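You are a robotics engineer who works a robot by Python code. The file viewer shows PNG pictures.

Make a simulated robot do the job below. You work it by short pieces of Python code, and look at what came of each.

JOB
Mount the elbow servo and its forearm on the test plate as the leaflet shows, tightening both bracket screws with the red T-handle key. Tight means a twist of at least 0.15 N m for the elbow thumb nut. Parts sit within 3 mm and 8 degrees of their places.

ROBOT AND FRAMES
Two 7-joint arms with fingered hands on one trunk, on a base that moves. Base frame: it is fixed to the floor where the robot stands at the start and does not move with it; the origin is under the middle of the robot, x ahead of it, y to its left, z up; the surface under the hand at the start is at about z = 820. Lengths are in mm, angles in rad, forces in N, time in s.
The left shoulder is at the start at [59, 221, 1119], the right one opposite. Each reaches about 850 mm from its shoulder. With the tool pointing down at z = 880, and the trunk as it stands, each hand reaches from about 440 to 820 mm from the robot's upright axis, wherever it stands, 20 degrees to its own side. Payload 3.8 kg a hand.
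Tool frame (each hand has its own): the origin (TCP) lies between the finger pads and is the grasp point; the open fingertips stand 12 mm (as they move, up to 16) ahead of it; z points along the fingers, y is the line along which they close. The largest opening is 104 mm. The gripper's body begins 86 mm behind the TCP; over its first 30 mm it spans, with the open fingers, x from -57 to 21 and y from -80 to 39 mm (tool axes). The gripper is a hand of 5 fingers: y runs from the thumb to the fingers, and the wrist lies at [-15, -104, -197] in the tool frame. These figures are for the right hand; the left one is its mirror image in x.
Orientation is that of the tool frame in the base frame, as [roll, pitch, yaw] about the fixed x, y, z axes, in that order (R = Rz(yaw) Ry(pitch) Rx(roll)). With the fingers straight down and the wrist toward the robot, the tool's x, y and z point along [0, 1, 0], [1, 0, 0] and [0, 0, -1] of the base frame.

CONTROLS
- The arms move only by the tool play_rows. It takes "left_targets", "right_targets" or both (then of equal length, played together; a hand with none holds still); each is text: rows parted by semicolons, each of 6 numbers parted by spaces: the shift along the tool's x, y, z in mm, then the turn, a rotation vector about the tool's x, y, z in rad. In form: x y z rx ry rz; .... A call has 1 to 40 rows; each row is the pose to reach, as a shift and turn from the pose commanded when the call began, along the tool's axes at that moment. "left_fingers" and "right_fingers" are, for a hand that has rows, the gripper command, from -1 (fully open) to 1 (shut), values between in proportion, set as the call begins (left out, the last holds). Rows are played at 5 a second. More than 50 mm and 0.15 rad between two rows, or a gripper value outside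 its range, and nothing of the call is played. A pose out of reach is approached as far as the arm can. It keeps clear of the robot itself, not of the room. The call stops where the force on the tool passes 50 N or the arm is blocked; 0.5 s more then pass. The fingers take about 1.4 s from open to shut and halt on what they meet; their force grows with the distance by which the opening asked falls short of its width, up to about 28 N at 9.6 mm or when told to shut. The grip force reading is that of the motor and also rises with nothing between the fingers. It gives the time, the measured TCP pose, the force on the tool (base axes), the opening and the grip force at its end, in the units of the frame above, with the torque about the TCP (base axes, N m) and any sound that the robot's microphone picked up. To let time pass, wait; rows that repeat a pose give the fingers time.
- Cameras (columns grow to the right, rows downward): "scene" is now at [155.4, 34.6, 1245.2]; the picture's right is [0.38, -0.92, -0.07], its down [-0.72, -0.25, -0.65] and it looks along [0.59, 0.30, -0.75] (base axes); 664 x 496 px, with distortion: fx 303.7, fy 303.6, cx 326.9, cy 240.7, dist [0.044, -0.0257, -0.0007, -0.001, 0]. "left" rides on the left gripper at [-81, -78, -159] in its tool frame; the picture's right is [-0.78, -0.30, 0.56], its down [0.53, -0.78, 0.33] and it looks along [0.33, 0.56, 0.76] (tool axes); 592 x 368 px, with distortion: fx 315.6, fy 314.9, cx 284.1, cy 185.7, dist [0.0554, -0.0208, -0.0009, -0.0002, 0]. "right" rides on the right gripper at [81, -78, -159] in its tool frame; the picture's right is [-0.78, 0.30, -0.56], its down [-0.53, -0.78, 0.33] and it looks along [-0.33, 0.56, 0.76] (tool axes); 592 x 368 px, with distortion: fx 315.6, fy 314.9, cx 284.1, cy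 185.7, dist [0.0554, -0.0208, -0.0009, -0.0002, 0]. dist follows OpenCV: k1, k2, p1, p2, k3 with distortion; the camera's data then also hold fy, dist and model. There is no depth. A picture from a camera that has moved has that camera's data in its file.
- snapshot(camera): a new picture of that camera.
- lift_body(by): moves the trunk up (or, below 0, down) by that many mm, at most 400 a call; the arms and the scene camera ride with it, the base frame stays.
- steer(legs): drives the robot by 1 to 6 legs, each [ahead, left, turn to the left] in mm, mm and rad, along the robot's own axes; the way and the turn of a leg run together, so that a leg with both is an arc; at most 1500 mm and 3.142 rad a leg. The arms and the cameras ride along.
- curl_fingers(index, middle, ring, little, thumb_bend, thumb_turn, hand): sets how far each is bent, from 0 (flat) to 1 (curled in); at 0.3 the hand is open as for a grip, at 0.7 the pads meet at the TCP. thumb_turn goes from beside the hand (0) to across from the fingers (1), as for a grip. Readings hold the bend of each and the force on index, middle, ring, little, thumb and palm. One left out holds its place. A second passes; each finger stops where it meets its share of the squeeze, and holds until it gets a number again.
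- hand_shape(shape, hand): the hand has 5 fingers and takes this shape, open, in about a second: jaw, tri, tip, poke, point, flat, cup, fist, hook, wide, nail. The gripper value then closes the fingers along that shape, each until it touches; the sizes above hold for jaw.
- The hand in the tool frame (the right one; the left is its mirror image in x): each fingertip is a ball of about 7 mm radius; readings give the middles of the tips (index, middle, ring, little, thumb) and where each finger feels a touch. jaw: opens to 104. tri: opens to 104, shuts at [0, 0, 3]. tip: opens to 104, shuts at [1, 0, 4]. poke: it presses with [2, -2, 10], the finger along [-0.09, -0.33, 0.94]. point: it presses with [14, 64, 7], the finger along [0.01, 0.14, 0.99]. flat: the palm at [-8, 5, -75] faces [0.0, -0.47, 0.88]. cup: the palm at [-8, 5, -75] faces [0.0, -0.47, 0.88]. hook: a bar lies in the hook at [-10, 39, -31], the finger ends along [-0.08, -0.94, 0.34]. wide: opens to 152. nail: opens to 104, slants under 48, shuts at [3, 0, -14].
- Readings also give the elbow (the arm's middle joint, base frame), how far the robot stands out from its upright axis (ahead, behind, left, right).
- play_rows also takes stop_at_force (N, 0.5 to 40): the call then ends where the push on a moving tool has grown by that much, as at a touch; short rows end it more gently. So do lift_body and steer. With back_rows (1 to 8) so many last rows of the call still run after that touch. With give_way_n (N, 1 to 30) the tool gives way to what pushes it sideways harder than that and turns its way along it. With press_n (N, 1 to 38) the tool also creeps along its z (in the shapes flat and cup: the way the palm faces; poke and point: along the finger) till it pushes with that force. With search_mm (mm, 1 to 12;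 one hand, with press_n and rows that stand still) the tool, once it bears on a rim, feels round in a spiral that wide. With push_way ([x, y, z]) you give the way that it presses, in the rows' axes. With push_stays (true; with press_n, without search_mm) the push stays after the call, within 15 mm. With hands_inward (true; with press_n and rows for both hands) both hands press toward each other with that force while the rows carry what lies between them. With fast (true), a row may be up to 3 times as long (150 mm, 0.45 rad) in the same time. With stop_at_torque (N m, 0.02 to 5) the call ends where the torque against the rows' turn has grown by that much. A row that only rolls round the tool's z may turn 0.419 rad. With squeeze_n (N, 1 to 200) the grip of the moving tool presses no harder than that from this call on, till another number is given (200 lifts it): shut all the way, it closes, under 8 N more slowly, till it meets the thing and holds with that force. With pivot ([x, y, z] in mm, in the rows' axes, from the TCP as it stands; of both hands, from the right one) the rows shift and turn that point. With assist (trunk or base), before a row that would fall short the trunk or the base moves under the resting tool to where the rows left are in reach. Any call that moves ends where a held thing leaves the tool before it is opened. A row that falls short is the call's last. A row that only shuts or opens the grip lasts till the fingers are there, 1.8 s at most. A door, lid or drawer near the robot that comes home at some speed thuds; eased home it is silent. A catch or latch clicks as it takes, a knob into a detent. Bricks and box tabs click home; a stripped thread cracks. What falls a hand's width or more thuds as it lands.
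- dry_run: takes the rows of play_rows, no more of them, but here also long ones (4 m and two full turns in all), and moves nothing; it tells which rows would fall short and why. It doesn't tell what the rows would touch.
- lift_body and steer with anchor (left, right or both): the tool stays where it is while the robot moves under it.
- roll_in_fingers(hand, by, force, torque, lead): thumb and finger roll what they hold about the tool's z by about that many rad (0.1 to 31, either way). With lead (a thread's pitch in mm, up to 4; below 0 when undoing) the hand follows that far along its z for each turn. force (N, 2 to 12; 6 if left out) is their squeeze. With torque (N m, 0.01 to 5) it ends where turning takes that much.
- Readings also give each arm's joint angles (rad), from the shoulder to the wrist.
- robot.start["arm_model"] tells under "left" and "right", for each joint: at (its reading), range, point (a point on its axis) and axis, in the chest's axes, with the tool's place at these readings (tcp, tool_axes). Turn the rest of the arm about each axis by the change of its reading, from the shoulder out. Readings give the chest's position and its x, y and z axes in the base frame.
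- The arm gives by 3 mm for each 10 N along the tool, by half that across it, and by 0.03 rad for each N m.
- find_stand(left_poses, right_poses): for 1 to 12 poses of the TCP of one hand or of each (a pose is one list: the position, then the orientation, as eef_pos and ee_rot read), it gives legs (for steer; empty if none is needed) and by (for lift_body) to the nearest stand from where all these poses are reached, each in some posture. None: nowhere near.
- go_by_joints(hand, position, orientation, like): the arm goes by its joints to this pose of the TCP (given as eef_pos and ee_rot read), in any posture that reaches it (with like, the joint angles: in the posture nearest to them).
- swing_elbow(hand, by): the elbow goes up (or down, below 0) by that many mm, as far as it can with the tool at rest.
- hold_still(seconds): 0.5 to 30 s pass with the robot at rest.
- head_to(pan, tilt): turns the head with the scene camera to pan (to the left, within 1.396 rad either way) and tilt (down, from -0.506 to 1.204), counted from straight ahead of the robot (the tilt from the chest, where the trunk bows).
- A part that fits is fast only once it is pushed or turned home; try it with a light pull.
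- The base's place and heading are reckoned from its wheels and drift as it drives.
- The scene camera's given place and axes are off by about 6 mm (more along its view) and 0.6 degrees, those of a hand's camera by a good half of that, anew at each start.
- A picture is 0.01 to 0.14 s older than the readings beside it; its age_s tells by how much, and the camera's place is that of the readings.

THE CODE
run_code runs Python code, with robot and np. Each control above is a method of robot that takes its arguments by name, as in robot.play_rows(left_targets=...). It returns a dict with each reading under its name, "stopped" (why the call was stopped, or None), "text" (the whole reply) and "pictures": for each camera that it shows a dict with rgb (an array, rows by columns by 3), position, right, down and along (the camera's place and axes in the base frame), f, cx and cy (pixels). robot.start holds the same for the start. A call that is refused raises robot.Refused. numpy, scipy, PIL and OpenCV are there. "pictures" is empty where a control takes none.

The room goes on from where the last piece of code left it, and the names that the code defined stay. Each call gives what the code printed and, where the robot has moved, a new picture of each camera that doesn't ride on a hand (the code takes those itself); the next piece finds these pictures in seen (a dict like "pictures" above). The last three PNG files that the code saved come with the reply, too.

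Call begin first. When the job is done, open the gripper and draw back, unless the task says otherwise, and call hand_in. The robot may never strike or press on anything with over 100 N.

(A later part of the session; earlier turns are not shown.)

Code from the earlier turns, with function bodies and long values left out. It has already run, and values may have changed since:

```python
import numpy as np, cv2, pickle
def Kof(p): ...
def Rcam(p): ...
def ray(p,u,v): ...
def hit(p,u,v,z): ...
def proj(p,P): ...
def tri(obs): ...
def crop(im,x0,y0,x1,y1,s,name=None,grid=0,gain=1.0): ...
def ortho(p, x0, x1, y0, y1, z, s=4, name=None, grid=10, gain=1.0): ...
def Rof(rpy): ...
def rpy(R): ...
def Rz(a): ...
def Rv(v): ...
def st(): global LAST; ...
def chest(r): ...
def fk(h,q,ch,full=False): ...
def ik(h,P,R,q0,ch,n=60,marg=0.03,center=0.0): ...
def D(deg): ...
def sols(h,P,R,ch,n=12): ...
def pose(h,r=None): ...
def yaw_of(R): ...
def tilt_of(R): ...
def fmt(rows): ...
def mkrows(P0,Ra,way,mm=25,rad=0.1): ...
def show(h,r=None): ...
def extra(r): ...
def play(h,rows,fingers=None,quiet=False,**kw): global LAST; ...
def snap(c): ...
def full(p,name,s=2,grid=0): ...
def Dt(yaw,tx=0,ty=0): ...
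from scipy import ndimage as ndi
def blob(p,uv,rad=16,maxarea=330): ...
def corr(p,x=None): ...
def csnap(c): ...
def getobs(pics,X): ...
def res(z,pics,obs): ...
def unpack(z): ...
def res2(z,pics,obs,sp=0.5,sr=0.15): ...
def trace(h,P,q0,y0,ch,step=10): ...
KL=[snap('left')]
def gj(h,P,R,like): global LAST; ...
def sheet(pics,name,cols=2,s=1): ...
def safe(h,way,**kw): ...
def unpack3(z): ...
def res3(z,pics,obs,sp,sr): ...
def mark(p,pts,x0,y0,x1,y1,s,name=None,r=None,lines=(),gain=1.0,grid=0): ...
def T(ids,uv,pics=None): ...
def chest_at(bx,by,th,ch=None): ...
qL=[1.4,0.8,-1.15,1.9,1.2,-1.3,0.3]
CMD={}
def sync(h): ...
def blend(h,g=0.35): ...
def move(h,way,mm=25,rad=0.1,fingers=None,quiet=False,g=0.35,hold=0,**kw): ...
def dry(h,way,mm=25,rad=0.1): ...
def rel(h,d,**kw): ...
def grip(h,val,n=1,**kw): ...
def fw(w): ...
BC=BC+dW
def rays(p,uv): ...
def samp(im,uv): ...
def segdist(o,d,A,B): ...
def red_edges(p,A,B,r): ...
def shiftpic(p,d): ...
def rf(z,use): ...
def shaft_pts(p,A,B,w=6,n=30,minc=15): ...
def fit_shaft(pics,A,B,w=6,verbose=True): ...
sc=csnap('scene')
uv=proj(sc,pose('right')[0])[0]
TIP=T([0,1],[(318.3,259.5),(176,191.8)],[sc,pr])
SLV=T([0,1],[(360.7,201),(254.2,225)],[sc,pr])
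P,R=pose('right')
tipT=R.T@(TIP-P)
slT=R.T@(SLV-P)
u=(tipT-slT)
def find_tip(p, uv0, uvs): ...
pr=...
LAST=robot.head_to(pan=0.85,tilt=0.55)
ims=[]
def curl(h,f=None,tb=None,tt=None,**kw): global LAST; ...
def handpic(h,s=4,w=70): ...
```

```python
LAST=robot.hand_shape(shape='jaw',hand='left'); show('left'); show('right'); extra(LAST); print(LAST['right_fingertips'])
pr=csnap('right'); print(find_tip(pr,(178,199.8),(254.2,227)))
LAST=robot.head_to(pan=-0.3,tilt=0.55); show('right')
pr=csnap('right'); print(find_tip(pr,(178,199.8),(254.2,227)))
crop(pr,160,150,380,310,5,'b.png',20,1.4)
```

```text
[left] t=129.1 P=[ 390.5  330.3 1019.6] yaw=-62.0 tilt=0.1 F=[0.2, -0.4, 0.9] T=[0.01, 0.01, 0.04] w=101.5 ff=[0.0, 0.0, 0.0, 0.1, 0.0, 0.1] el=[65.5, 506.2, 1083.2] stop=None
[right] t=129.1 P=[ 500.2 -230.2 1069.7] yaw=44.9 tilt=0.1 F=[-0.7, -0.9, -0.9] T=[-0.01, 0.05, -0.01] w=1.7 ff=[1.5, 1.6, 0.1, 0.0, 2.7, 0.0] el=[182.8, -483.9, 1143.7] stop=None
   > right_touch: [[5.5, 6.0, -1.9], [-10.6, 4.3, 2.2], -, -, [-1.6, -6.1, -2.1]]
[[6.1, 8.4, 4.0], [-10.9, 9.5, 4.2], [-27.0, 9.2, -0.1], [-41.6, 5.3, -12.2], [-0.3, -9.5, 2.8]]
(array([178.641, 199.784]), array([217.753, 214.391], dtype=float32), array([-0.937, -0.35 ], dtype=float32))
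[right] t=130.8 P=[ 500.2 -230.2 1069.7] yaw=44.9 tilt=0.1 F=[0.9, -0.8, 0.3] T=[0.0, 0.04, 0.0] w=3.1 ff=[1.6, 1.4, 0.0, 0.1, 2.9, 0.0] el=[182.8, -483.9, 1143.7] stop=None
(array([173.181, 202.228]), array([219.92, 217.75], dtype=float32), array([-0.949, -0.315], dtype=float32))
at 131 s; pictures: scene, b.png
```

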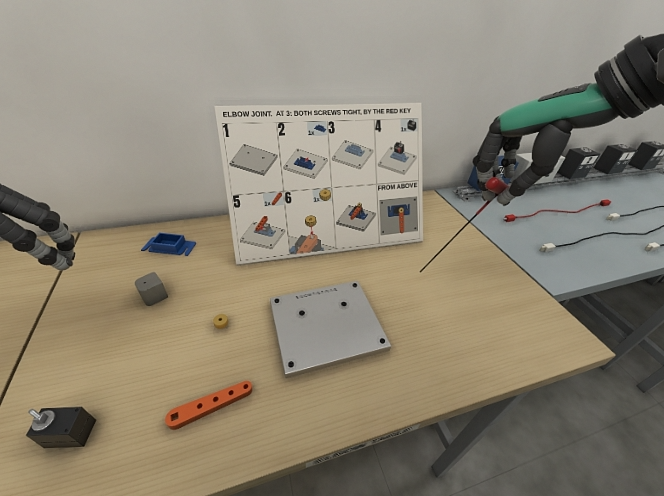

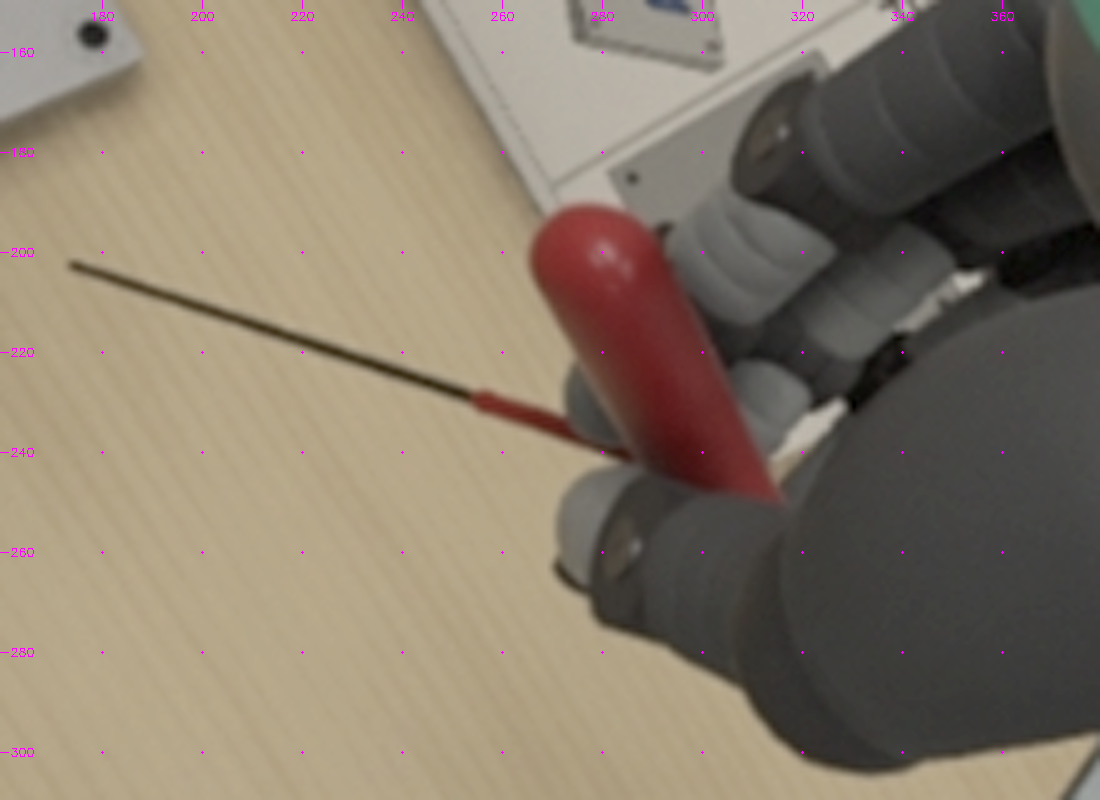

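```python
sc=csnap('scene')
def tipview(p,tip,slv):
    a=proj(p,tip)[0];b=proj(p,slv)[0]; return find_tip(p,a,b)
def key_meas(pics,tip,slv,verbose=True):
    res=[tipview(p,tip,slv) for p in pics]
    X,e=tri([(p,*r[0]) for p,r in zip(pics,res) if r[0] is not None])
    N=[]
    for p,r in zip(pics,res):
        o,d=rays(p,[r[1]-r[2]*30,r[1]+r[2]*30]); n=np.cross(d[0],d[1]); N.append(n/np.linalg.norm(n))
    u=np.linalg.svd(np.array(N))[2][-1]; u*=np.sign(u@(np.array(tip)-slv))
    if verbose: print('tip',X,e,'dir',u,[None if r[0] is None else r[0].round(1) for r in res])
    return X,u
TIP,U=key_meas([sc,pr],TIP,SLV)
P,R=pose('right'); tipT=R.T@(TIP-P); uT=R.T@U; print(tipT,uT,tipT-uT*159)
def alignR(R,uT,target=(0,0,-1)):
    u=R@uT; t=np.array(target,float); ax=np.cross(u,t); s=np.linalg.norm(ax)
    return R if s<1e-9 else Rv(ax/s*np.arctan2(s,u@t))@R
Rk=alignR(D(45),uT); 
safe('right',[([480,-220,1020],Rk)],mm=10,rad=0.05); st(); P,R=pose('right')
sc=csnap('scene');pr=csnap('right'); TIP,U=key_meas([sc,pr],P+R@tipT,P+R@(tipT-uT*115)); tipT=R.T@(TIP-P); uT=R.T@U; print(tipT,uT,tipT-uT*159)
crop(pr,130,150,380,310,4,'b.png',20,1.4)
```

```text
tip [ 489.592 -159.119  934.34 ] [0.03, 0.03] dir [-0.088  0.466 -0.88 ] [array([419.6, 271.6]), array([173.2, 202.3])]
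[ 57.949  42.636 135.319] [0.393 0.267 0.88 ] [-4.574  0.222 -4.584]
[right] t=133.3 P=[ 482.  -219.4 1018.2] yaw=41.6 tilt=28.0 F=[0.1, -0.7, 0.0] T=[0.01, -0.01, -0.04] w=3.1 ff=[1.7, 1.6, 0.0, 0.1, 2.9, 0.1] el=[223.1, -470.5, 1146.1] stop=None
   > right_touch: [[4.4, 5.8, -3.3], [-11.4, 3.3, 1.5], -, -, [-2.5, -4.4, -1.4]]
   > right joints allow a turn about the tool's z of: [1.047, -2.793]
tip [ 489.85  -221.822  864.397] [0.11, 0.11] dir [ 0.026 -0.004 -1.   ] [array([445.9, 301.5]), array([177.4, 203.7])]
[ 53.714  43.885 137.852] [0.372 0.275 0.886] [-5.504  0.133 -3.074]
at 134 s; pictures: scene, b.png
```

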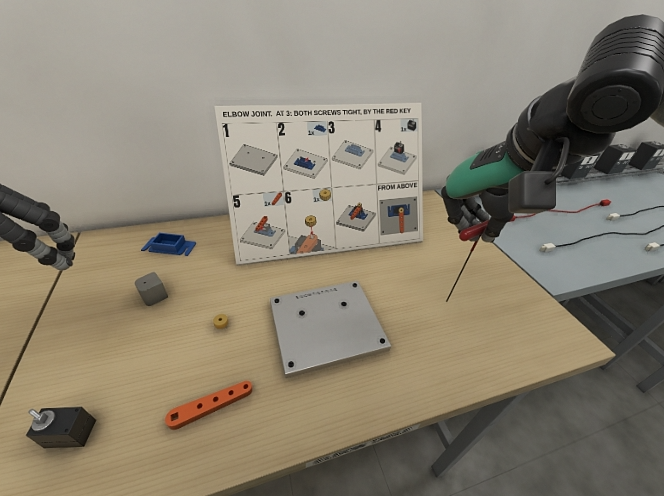

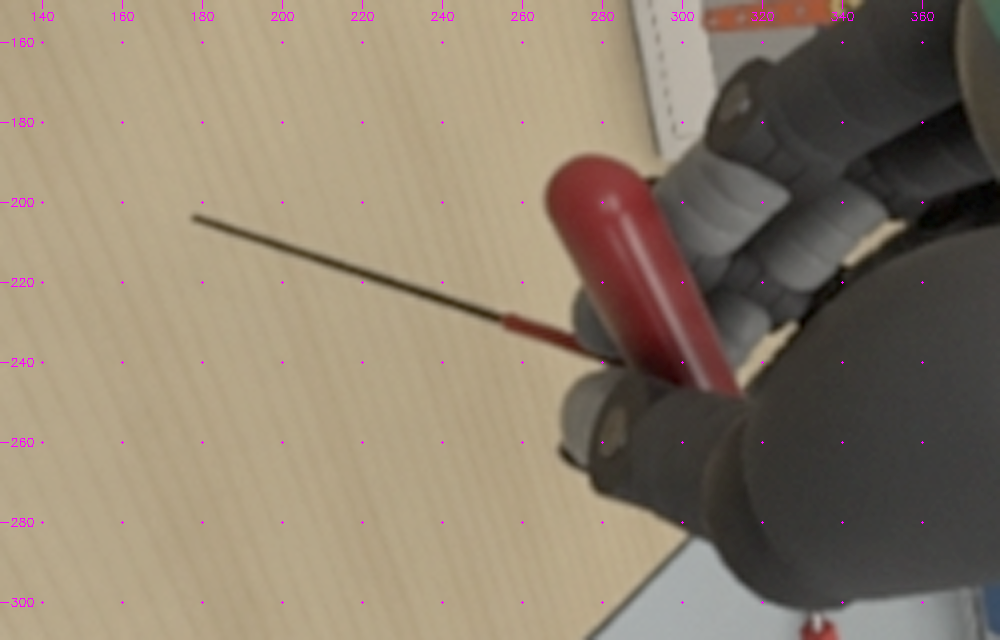

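```python
CH=chest(LAST)
for P in ([560,200,840],[450,270,840],[450,330,840],[560,400,840],[450,-26,850],[494,-14,850]):
    q0,e,el=ik('left',np.array(P,float),D(-40),qL,CH); tr=trace('left',P,q0,-40,CH); print(P,min(tr),max(tr),[(y,tr[y][1].round().tolist()) for y in (-150,-130,30,50) if y in tr])
c=corr(KL[2]); print([hit(c,u,v,820).round() for u,v in [(265,200),(270,300),(262,140)]])
LAST=robot.hand_shape(shape='tri',hand='left'); print(LAST['left_fingertips'])
LAST=robot.head_to(pan=0.1,tilt=0.65)
safe('left',[([560,330,1000],D(-20)),([BC[0],BC[1],900],D(-6.2))],fingers=fw(60),mm=25); st(); print(LAST['left_fingertips'])
pl=csnap('left'); ortho(pl,620,710,240,380,841.7,8,'a.png',10); full(pl,'b.png')
```

```text
[560, 200, 840] -100 110 [(30, [218.0, 381.0, 1026.0]), (50, [241.0, 355.0, 1042.0])]
[450, 270, 840] -200 140 [(-150, [233.0, 390.0, 1086.0]), (-130, [209.0, 414.0, 1066.0]), (30, [122.0, 466.0, 1022.0]), (50, [158.0, 450.0, 1037.0])]
[450, 330, 840] -190 150 [(-150, [225.0, 403.0, 1091.0]), (-130, [202.0, 425.0, 1074.0]), (30, [87.0, 486.0, 1032.0]), (50, [120.0, 473.0, 1034.0])]
[560, 400, 840] -70 120 [(30, [147.0, 457.0, 1034.0]), (50, [171.0, 439.0, 1036.0])]
[450, -26, 850] -160 80 [(-150, [279.0, 201.0, 1074.0]), (-130, [273.0, 253.0, 1053.0]), (30, [279.0, 255.0, 1075.0]), (50, [285.0, 215.0, 1108.0])]
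[494, -14, 850] -130 70 [(-130, [278.0, 202.0, 1072.0]), (30, [276.0, 253.0, 1063.0]), (50, [283.0, 214.0, 1090.0])]
[array([785., 244., 820.]), array([746., 400., 820.]), array([815., 125., 820.])]
[[-8.1, 56.5, 3.3], [9.2, 59.2, 3.6], [23.7, -7.7, -49.9], [36.4, -8.2, -58.6], [0.4, -59.2, 2.2]]
[left] t=139.3 P=[664.3 307.  899.7] yaw=-6.6 tilt=0.1 F=[-0.6, -0.5, 0.1] T=[0.03, -0.01, 0.01] w=58.4 ff=[0.1, 0.1, 0.1, 0.0, 0.0, 0.0] el=[235.4, 374.8, 1063.3] stop=None
   > right_touch: [[7.7, 6.7, -5.3], [-11.0, 3.3, 2.8], -, -, [-1.7, -4.7, -3.6]]
   > left joints allow a turn about the tool's z of: [0.524, -1.222]
[[-9.1, 37.5, 4.2], [8.8, 37.1, 3.9], [25.2, -6.4, -54.8], [35.9, -7.4, -62.0], [0.2, -37.9, 3.2]]
at 140 s; pictures: scene, a.png, b.png
```

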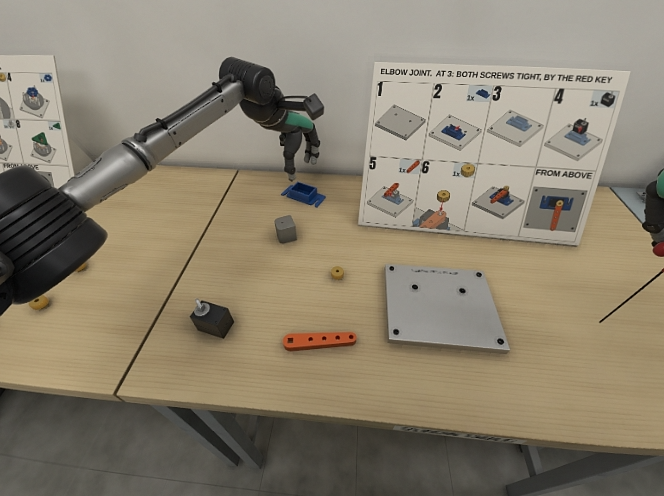

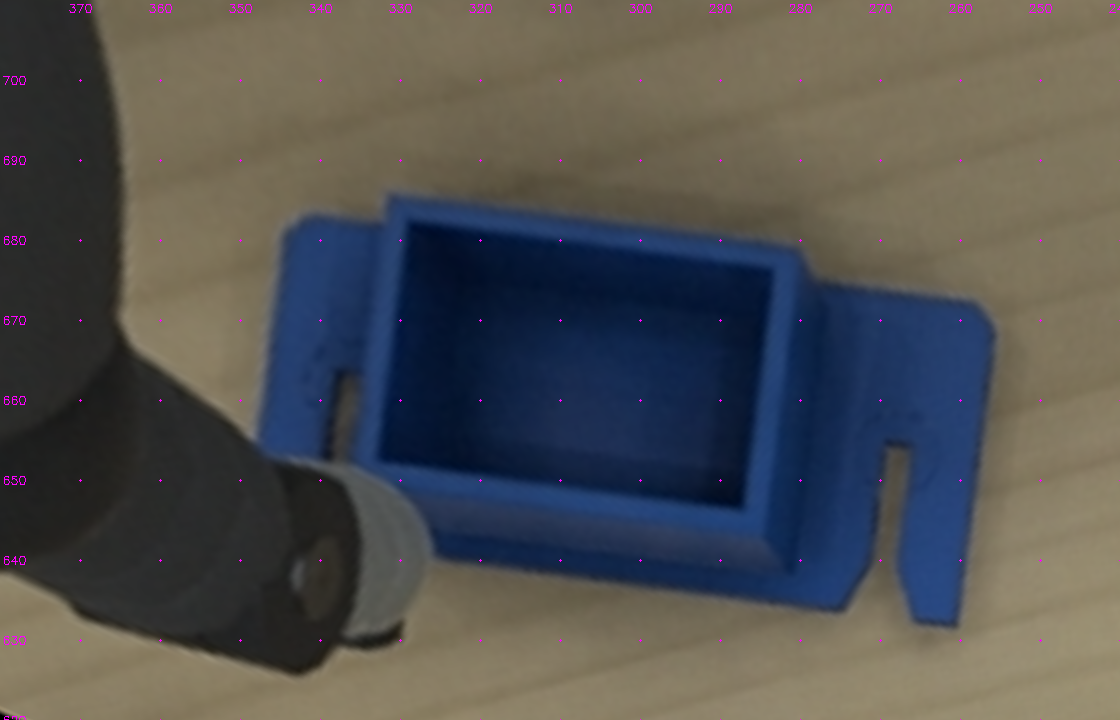

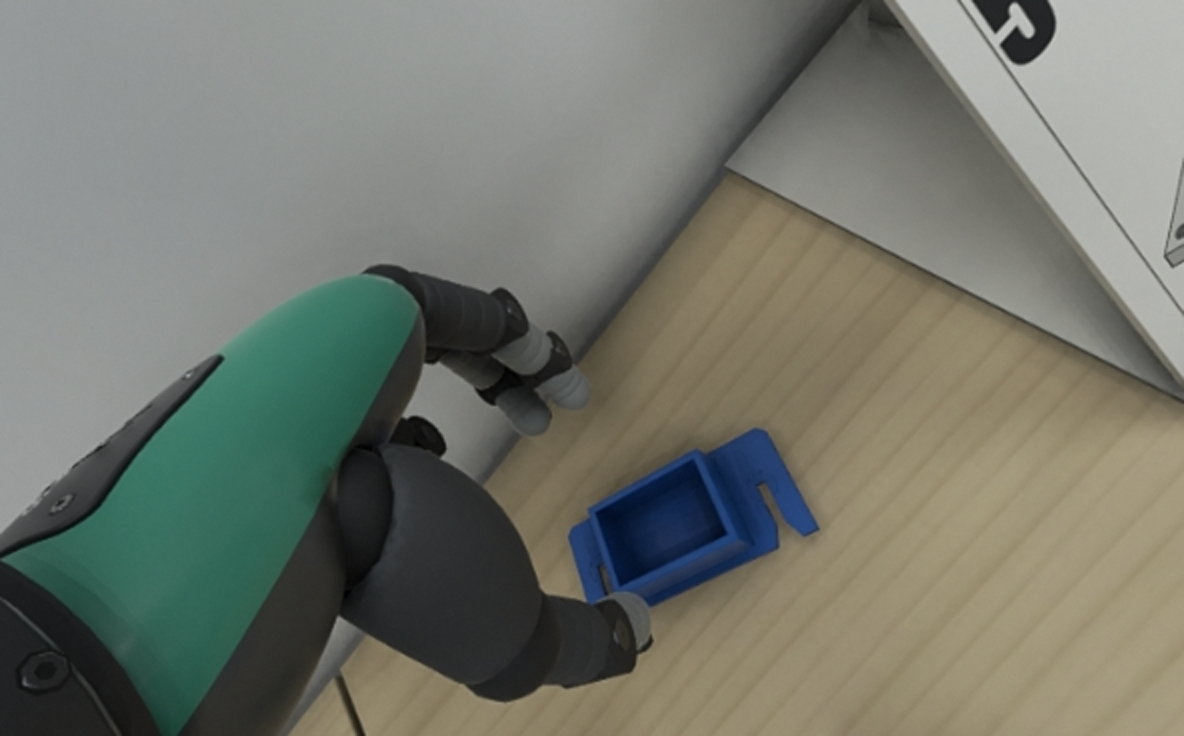

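```python
def keychk(save=None):
    global kuv
    pr=csnap('right'); r=find_tip(pr,kuv[0],kuv[1]); 
    if r[0] is not None: kuv=[r[0],r[0]-r[2]*80]
    print('key',r[0],r[2],LAST['right_grip_width'],LAST['right_finger forces'],LAST.get('right_touch'))
    if save: crop(pr,130,150,380,310,4,save,20,1.4)
kuv=[(177.4,203.7),(255,229)]
keychk()
move('left',[([664.3,307.8,860],D(-7))],mm=15,fingers=fw(54),quiet=True)
move('left',[([664.3,307.8,837],D(-7))],mm=6,stop_at_force=4,quiet=True); show('left')
grip('left',fw(30),n=3); print(LAST['left_fingertips'])
pl=csnap('left'); crop(pl,200,140,420,330,4,'a.png'); keychk('b.png')
```

```text
key [179.648 205.15 ] [-0.952 -0.307] 1.2 [1.2, 2.3, 0.1, 0.0, 3.3, 0.0] [[6.8, 7.0, -5.1], [-11.2, 3.2, 2.8], None, None, [-1.7, -5.4, -2.9]]
[left] t=142.8 P=[664.  309.7 837.3] yaw=-7.2 tilt=0.2 F=[0.3, 0.0, -0.6] T=[0.05, 0.0, 0.03] w=53.3 ff=[0.0, 0.0, 0.1, 0.1, 0.1, 0.0] el=[235.6, 366.3, 1043.5] stop=None
[left] t=144.3 P=[664.  309.6 837.4] yaw=-7.2 tilt=0.2 F=[0.2, 0.6, 0.0] T=[-0.02, 0.0, -0.01] w=30.6 ff=[0.0, 0.0, 0.0, 0.0, 0.0, 0.1] el=[235.6, 366.3, 1043.5] stop=None
   > left_mean force: [-0.11, -0.02, 0.0]
   > right_mean force: [-0.07, 0.11, -0.2]
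   > right_touch: [[3.2, 5.7, -3.2], [-10.2, 3.1, 2.7], -, -, [-2.2, -5.3, -2.4]]
   > left joints allow a turn about the tool's z of: [0.349, -1.222]
[[-8.7, 22.4, 4.5], [8.5, 22.5, 4.4], [24.7, -6.9, -55.4], [36.7, -8.2, -62.3], [-0.2, -23.7, 2.8]]
key [175.123 206.621] [-0.958 -0.286] 2.0 [1.4, 1.7, 0.0, 0.1, 2.8, 0.1] [[3.2, 5.7, -3.2], [-10.2, 3.1, 2.7], None, None, [-2.2, -5.3, -2.4]]
at 144 s; pictures: scene, a.png, b.png
```

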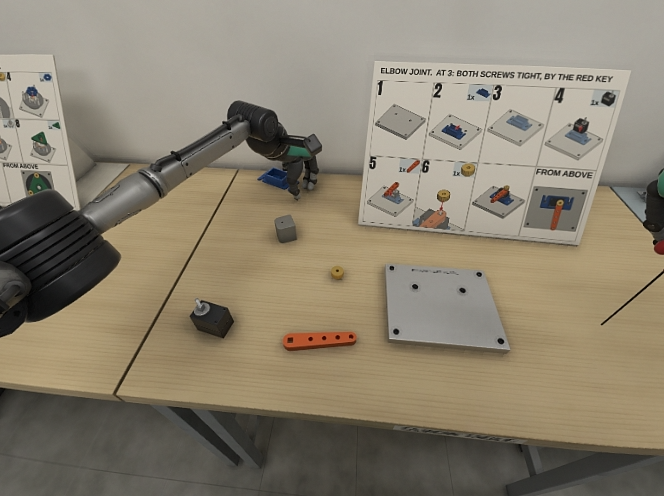

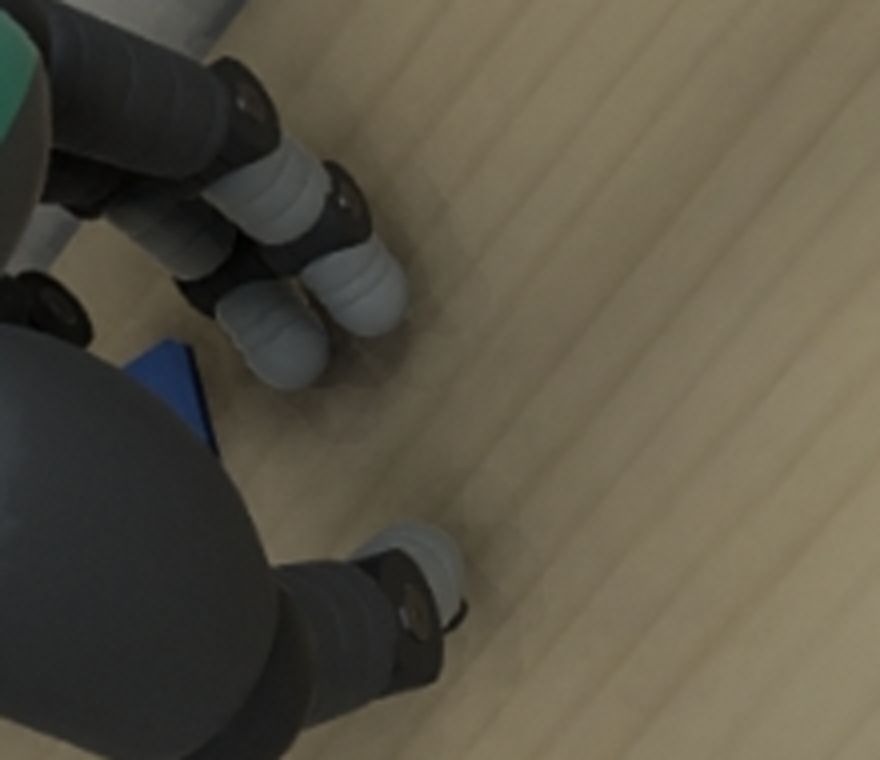

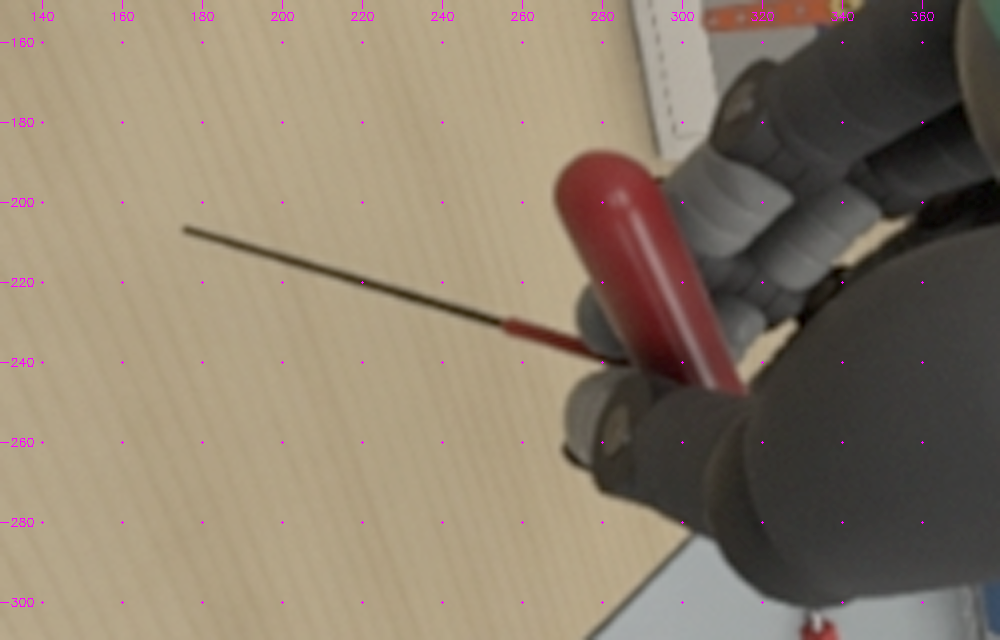

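```python
sc=csnap('scene'); crop(sc,230,130,350,220,8,'c.png',10,1.3)
move('left',[([660,312,900],D(-7))],mm=15,fingers=fw(60),quiet=True)
move('left',[([630,390,920],D(-15))],mm=20,quiet=True); st(); show('left')
pl=csnap('left'); full(pl,'a.png'); ortho(pl,620,760,280,460,841.7,6,'b.png',10); keychk()
```

```text
[left] t=147.7 P=[629.4 390.3 920.3] yaw=-14.9 tilt=0.1 F=[-0.6, 0.6, 0.4] T=[-0.04, -0.01, -0.01] w=58.3 ff=[0.0, 0.0, 0.0, 0.0, 0.0, 0.1] el=[202.3, 417.9, 1067.2] stop=None
key [173.74  212.974] [-0.973 -0.229] 3.1 [1.0, 2.2, 0.0, 0.0, 3.1, 0.1] [[7.6, 8.7, -6.5], [-9.8, 3.7, 0.1], None, None, [-1.9, -3.7, -2.9]]
at 148 s; pictures: scene, c.png, a.png, b.png
```

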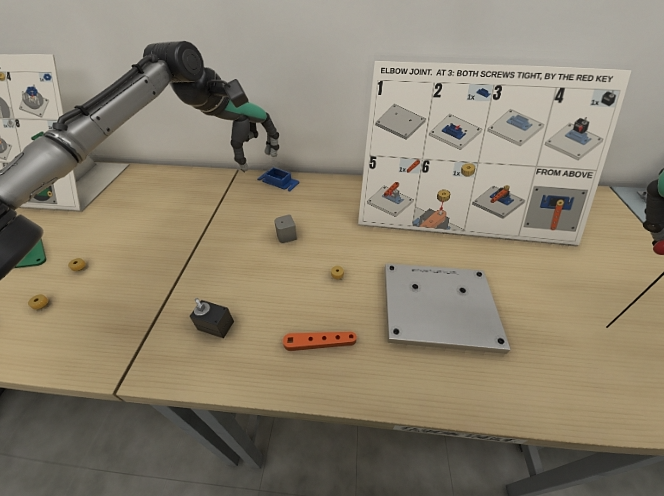

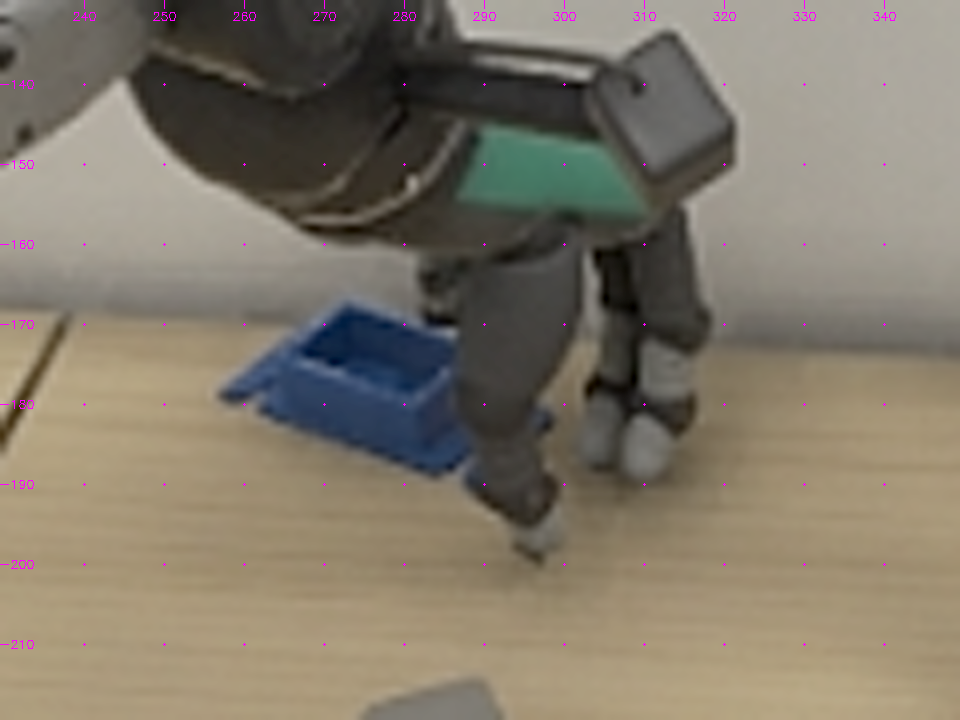

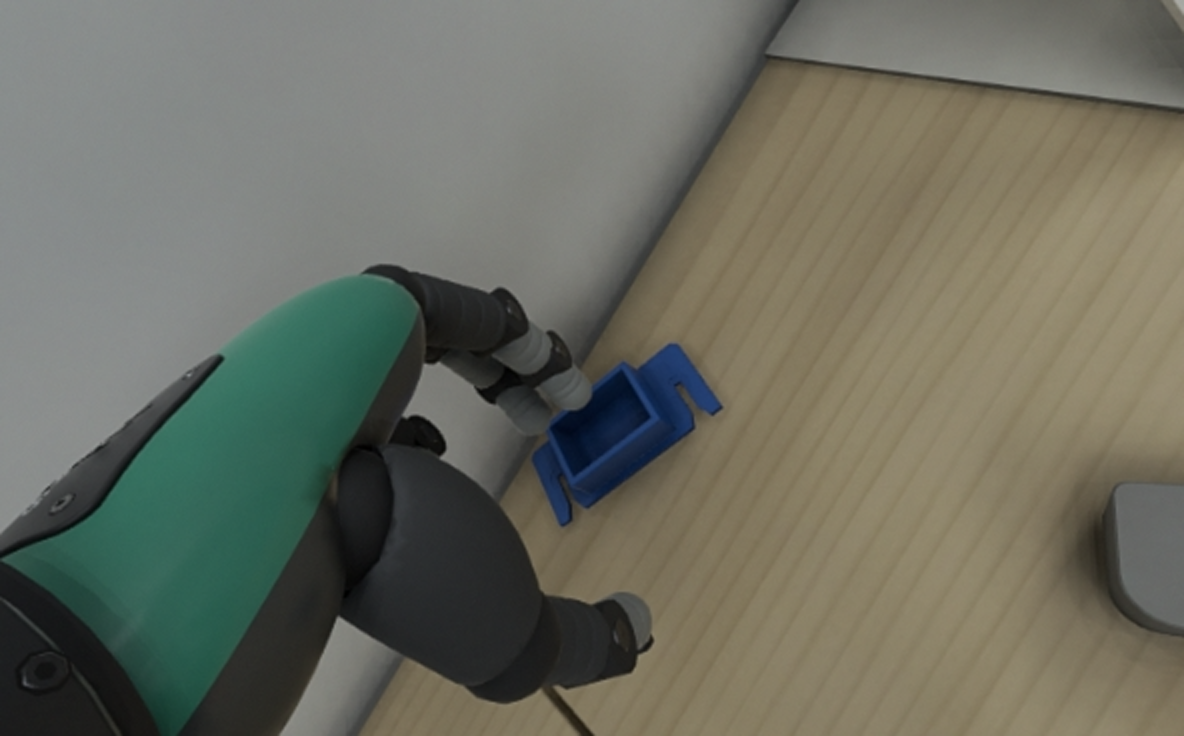

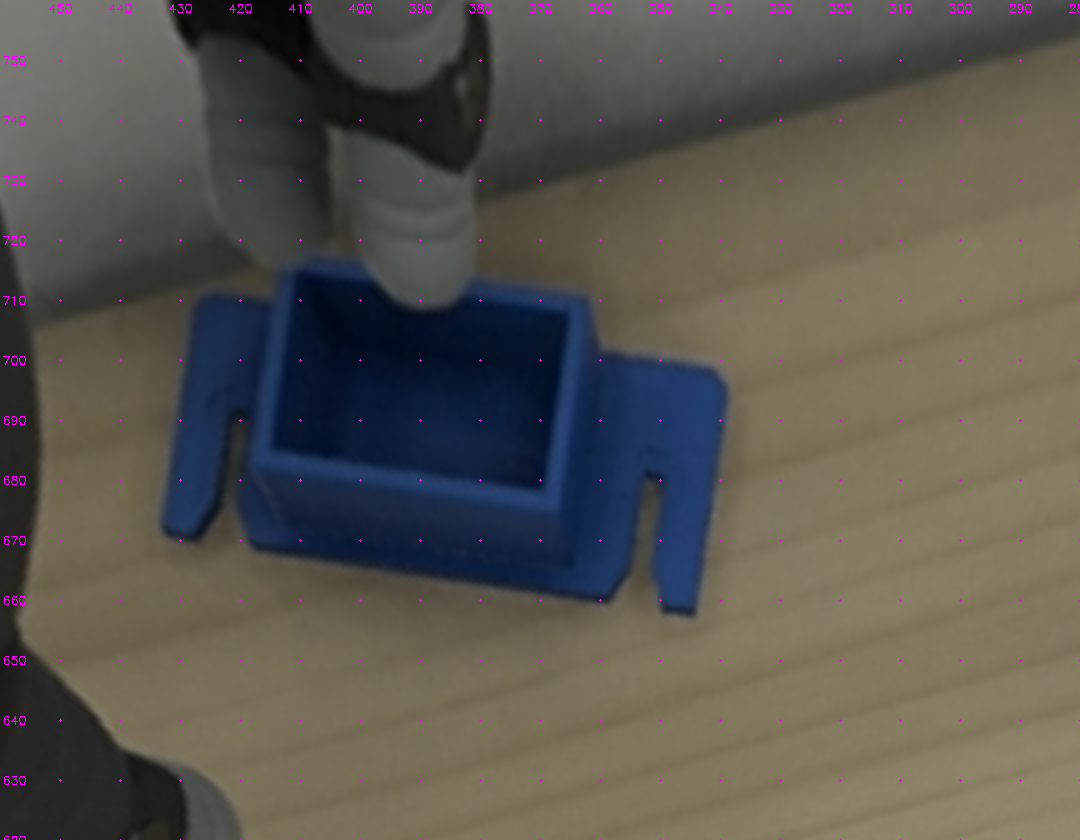

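```python
BC=np.array([695.7,390,841.7]); yb=-8.0; ey=Rz(np.radians(yb))@[1,0,0]
NW=BC-ey*15
move('left',[([NW[0],NW[1],872],D(yb))],mm=20,fingers=fw(17),quiet=True); st(); show('left'); print(LAST['left_fingertips'])
pl=csnap('left'); P,R=pose('left')
tp=[P+R@np.array(t)+[0,0,841.7-872+3.5] for t in np.array(LAST['left_fingertips'])[[0,1,4]]]
mark(pl,tp,220,170,420,330,5,'a.png',r=7); keychk()
```

```text
[left] t=149.5 P=[679.9 392.9 872.5] yaw=-8.2 tilt=0.4 F=[-0.5, -1.3, -0.8] T=[0.02, 0.02, -0.02] w=15.6 ff=[0.0, 0.0, 0.0, 0.0, 0.1, 0.0] el=[260.6, 342.4, 1084.7] stop=None
[[-7.7, 14.4, 4.0], [9.6, 16.6, 4.1], [24.9, -7.3, -55.6], [36.1, -8.0, -61.7], [-0.6, -15.4, 2.5]]
key [176.742 214.64 ] [-0.975 -0.224] 2.9 [0.9, 2.2, 0.0, 0.0, 2.9, 0.1] [[6.7, 8.1, -6.8], [-9.8, 3.1, 1.0], None, None, [-1.9, -5.1, -2.9]]
at 150 s; pictures: scene, a.png
```

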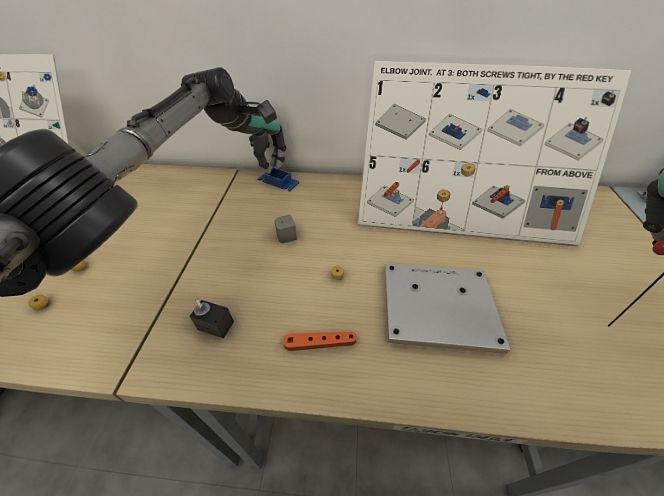

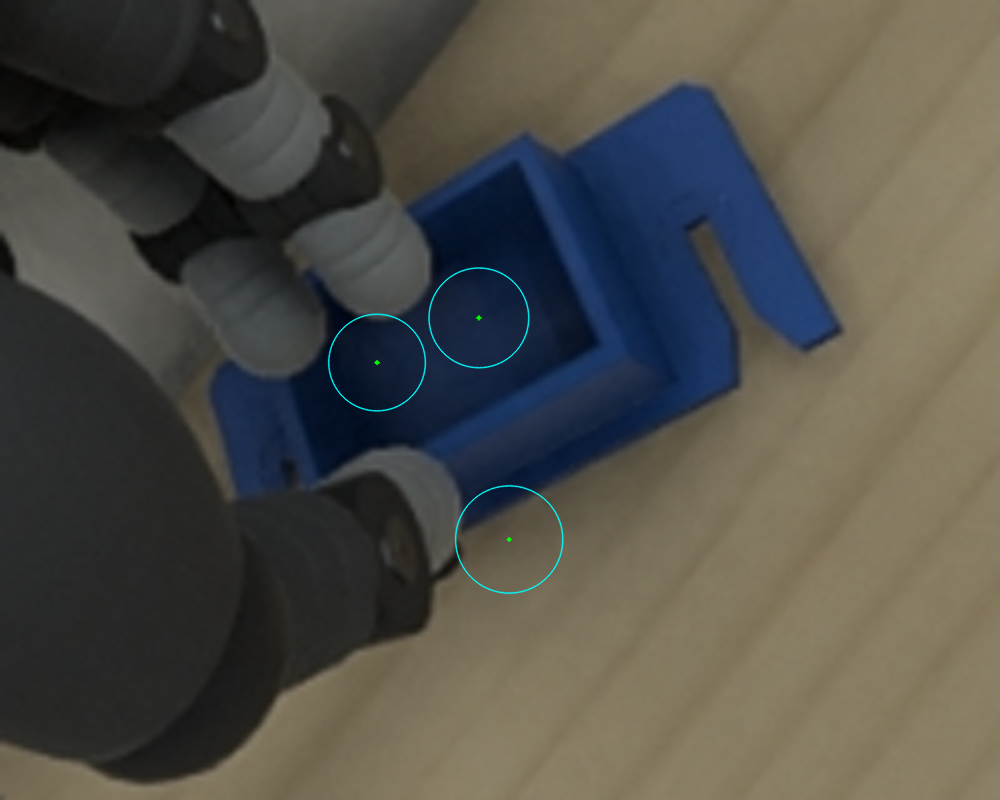

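```python
move('left',[([NW[0]-2,NW[1]+0.3,839],D(yb))],mm=8,stop_at_force=3,quiet=True); show('left')
p1=csnap('left')
if not LAST['stopped']:
    rel('left',-ey*80,mm=8,quiet=True); show('left')
    p2=csnap('left')
    rel('left',ey*4,quiet=True); rel('left',[0,0,35],mm=12,quiet=True)
    rel('left',ey*12+[0,0,10],fingers=fw(58),quiet=True); st(); show('left')
    pl=csnap('left'); sheet([crop(p1,200,140,420,330,3),crop(p2,200,140,420,330,3)],'a.png'); ortho(pl,570,660,330,470,841.7,8,'b.png',10)
keychk()
```

```text
[left] t=151.3 P=[678.9 391.3 840.7] yaw=-7.7 tilt=0.2 F=[0.4, -0.6, 0.0] T=[0.0, -0.01, -0.01] w=15.9 ff=[0.0, 0.1, 0.0, 0.0, 0.0, 0.0] el=[269.2, 320.7, 1089.5] stop=None
[left] t=153.9 P=[599.9 400.9 840.3] yaw=-7.7 tilt=0.1 F=[0.3, 0.4, -0.3] T=[-0.01, 0.0, 0.01] w=15.7 ff=[0.0, 0.0, 0.0, 0.0, 0.0, 0.0] el=[168.6, 439.9, 1031.3] stop=None
[left] t=156.9 P=[616.2 398.6 885.1] yaw=-7.7 tilt=0.1 F=[0.2, 0.2, 0.7] T=[0.0, -0.04, -0.02] w=57.4 ff=[0.0, 0.1, 0.0, 0.0, 0.0, 0.1] el=[188.1, 428.3, 1047.1] stop=None
key [194.412 227.156] [-0.992 -0.126] 0.3 [1.9, 1.1, 0.0, 0.3, 2.8, 0.0] [[8.2, 9.7, -12.2], [-9.4, 2.7, -2.2], None, None, [0.0, -2.9, -6.7]]
at 157 s; pictures: scene, a.png, b.png
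```

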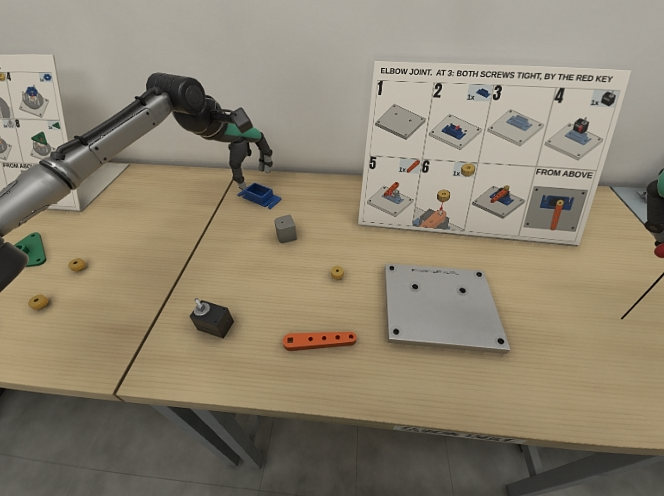

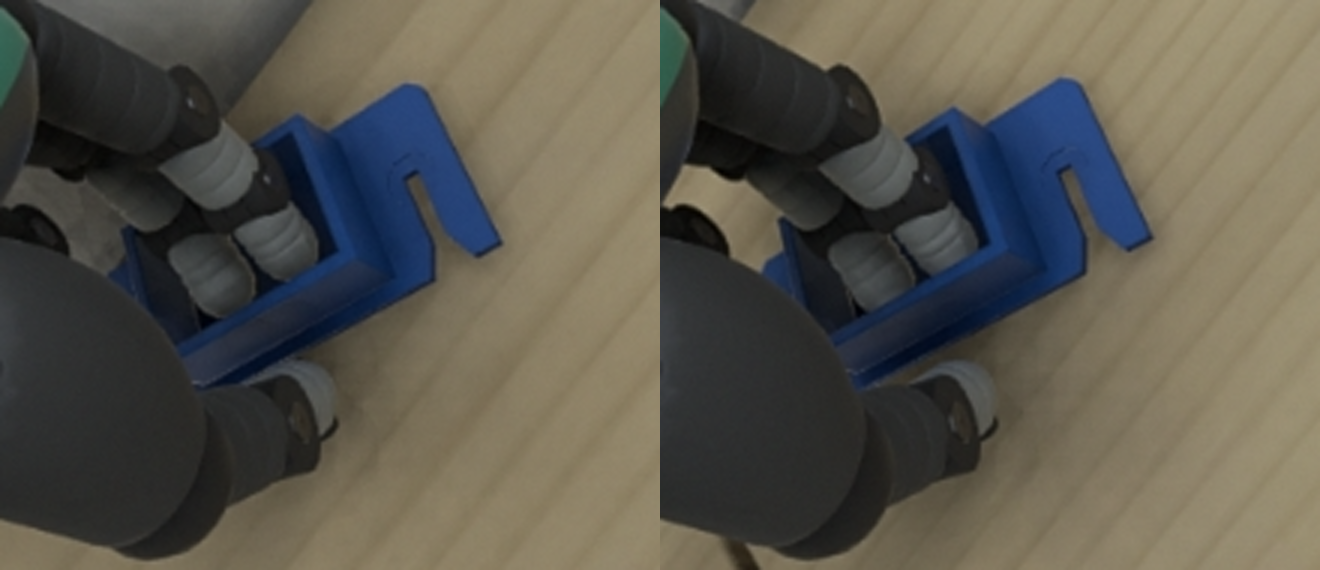

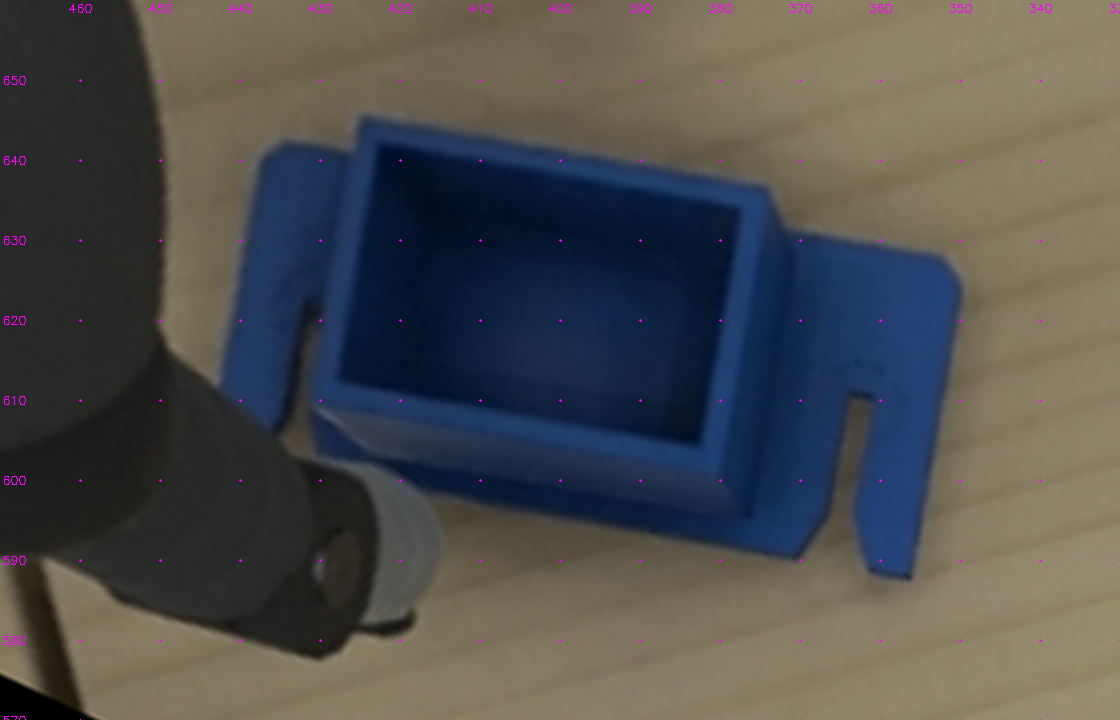

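```python
def bluefrac(p,P,w=25):
    uv=proj(p,P)[0].astype(int); c=p['rgb'][uv[1]-w:uv[1]+w,uv[0]-w:uv[0]+w].astype(int); return ((c[...,2]-c[...,0])>25).mean()
move('left',[([623.3,402.7,862],D(-9.8))],mm=15,fingers=fw(54),quiet=True)
move('left',[([623.3,402.7,837],D(-9.8))],mm=6,stop_at_force=4,quiet=True); show('left')
p1=csnap('left'); bf=bluefrac(p1,[623,403,838]); print(bf)
if bf>0.5:
    grip('left',fw(40),n=1,quiet=True); grip('left',fw(30),n=3); print(LAST['left_fingertips'])
p2=csnap('left'); sheet([crop(p1,200,140,420,330,3),crop(p2,200,140,420,330,3)],'a.png'); keychk('b.png')
```

```text
[left] t=159.1 P=[622.3 403.9 837.7] yaw=-9.6 tilt=0.1 F=[-0.7, 0.0, -0.4] T=[0.03, 0.01, -0.01] w=53.0 ff=[0.0, 0.0, 0.0, 0.1, 0.1, 0.0] el=[193.5, 414.8, 1035.9] stop=None
0.956
[left] t=161.6 P=[622.4 403.8 837.7] yaw=-9.6 tilt=0.1 F=[0.6, -0.7, 0.7] T=[0.03, 0.0, -0.01] w=31.5 ff=[4.0, 4.2, 0.0, 0.0, 8.1, 0.0] el=[193.5, 414.8, 1035.9] stop=None
   > left_mean force: [-0.02, -0.08, -0.15]
   > left_touch: [[-8.7, 18.2, 4.1], [8.6, 18.9, 4.1], -, -, [0.8, -17.8, 2.1]]
   > right_mean force: [-0.02, 0.15, -0.09]
   > right_touch: [[8.3, 8.6, -12.3], [-9.9, 3.0, -1.9], -, -, [-0.6, -2.8, -7.1]]
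   > left joints allow a turn about the tool's z of: [0.349, -1.571]
[[-9.3, 22.7, 4.6], [9.8, 24.2, 3.6], [23.8, -6.9, -62.7], [36.5, -7.4, -68.9], [0.6, -24.2, 2.9]]
key [194.481 227.14 ] [-0.992 -0.127] 0.3 [1.9, 1.2, 0.0, 0.3, 2.7, 0.0] [[8.3, 8.6, -12.3], [-9.9, 3.0, -1.9], None, None, [-0.6, -2.8, -7.1]]
at 162 s; pictures: scene, a.png, b.png
```

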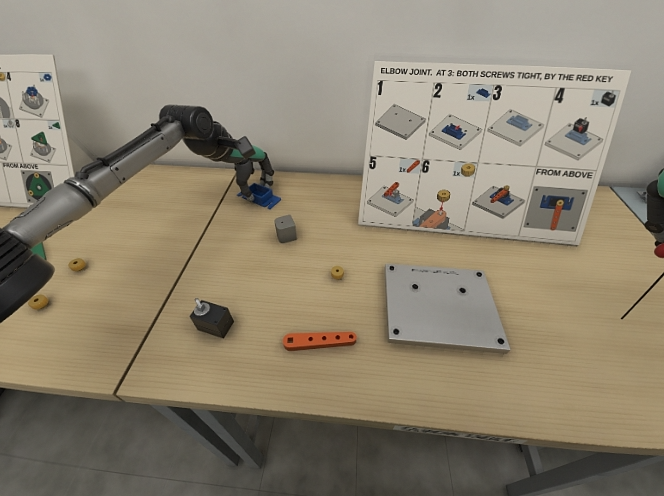

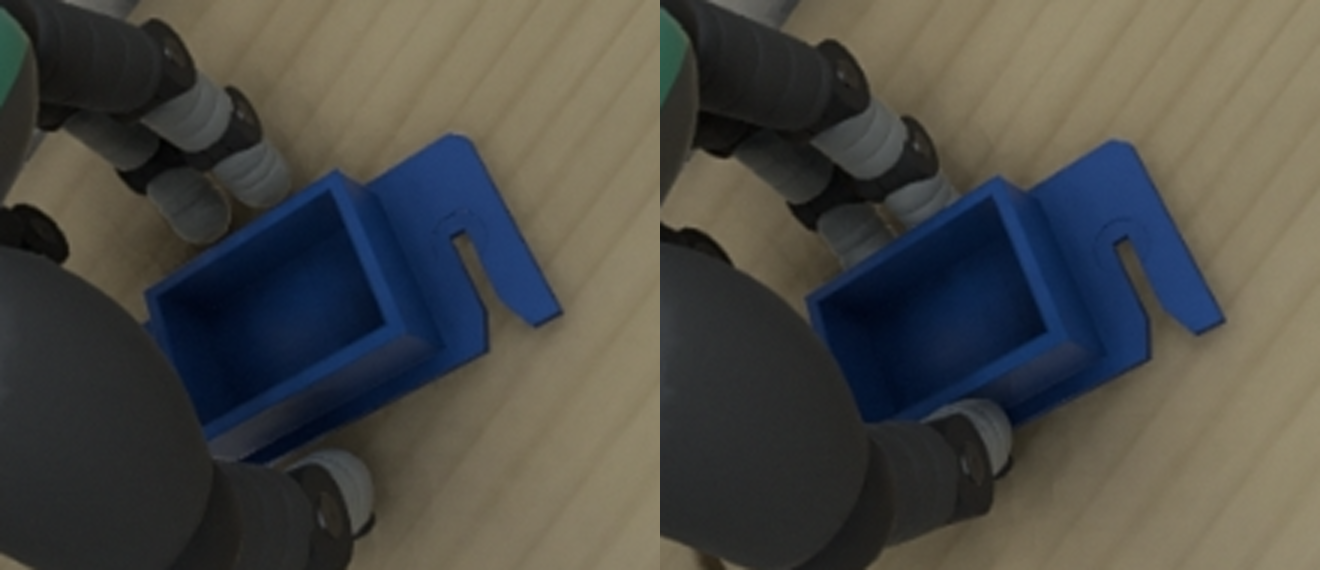

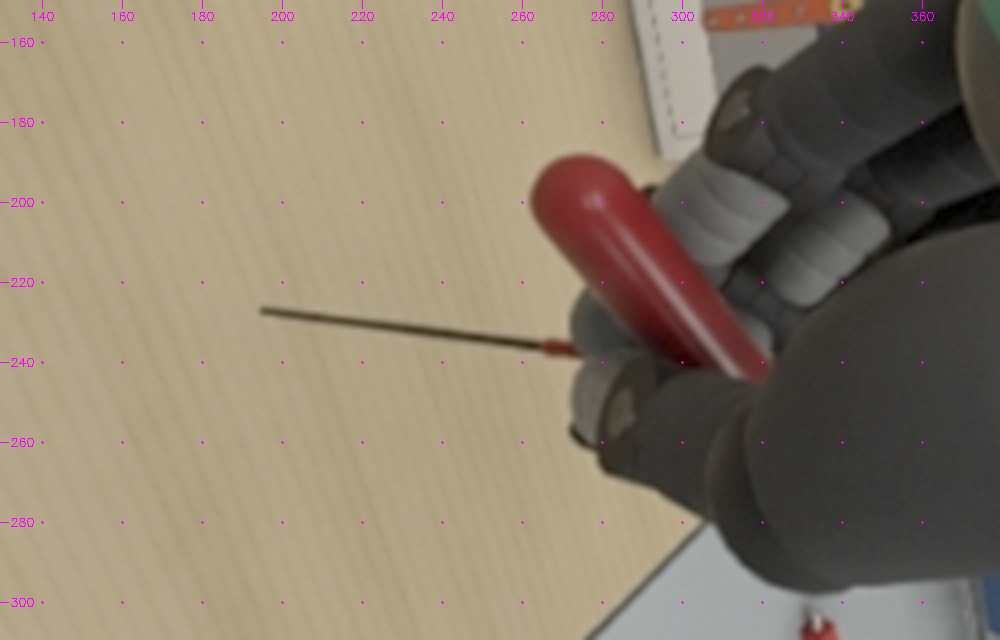

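```python
zg=CMD['left'][0][2]; print(zg)
rel('left',[0,0,25],mm=8,quiet=True); show('left')
ok=safe('left',[([590,400,900],None),([500,370,905],D(-60)),([440,335,900],D(-139.6)),([440,335,860],None)],mm=20,rad=0.12)
print(LAST['left_joint angles'])
pl=csnap('left'); crop(pl,200,140,420,330,3,'a.png'); keychk()
```

```text
837.245
[left] t=162.9 P=[623.5 405.6 862.4] yaw=-9.6 tilt=0.1 F=[0.2, 0.3, -0.8] T=[0.0, 0.0, 0.03] w=31.7 ff=[4.5, 4.9, 0.0, 0.1, 9.6, 0.0] el=[196.1, 417.6, 1042.1] stop=None
[left] t=168.4 P=[438.6 336.8 859.4] yaw=-140.0 tilt=0.1 F=[0.0, 0.0, -0.5] T=[0.0, 0.03, -0.03] w=32.1 ff=[2.7, 2.4, 0.0, 0.0, 5.3, 0.0] el=[200.6, 427.6, 1081.5] stop=None
   > left_touch: [[-8.0, 18.5, 3.1], [8.9, 17.8, 2.7], -, -, [0.3, -18.8, 3.5]]
   > right_touch: [[7.9, 8.3, -11.2], [-11.3, 3.5, -3.3], -, [-40.7, -1.0, -7.6], [-0.6, -4.1, -7.6]]
   > left joints allow a turn about the tool's z of: [0.873, -4.712]
[1.496, 0.581, -1.398, 1.059, 1.902, -1.909, -2.171]
key [195.84  225.288] [-0.988 -0.155] 0.0 [2.7, 1.3, 0.1, 0.6, 4.7, 0.0] [[7.9, 8.3, -11.2], [-11.3, 3.5, -3.3], None, [-40.7, -1.0, -7.6], [-0.6, -4.1, -7.6]]
at 168 s; pictures: scene, a.png
```

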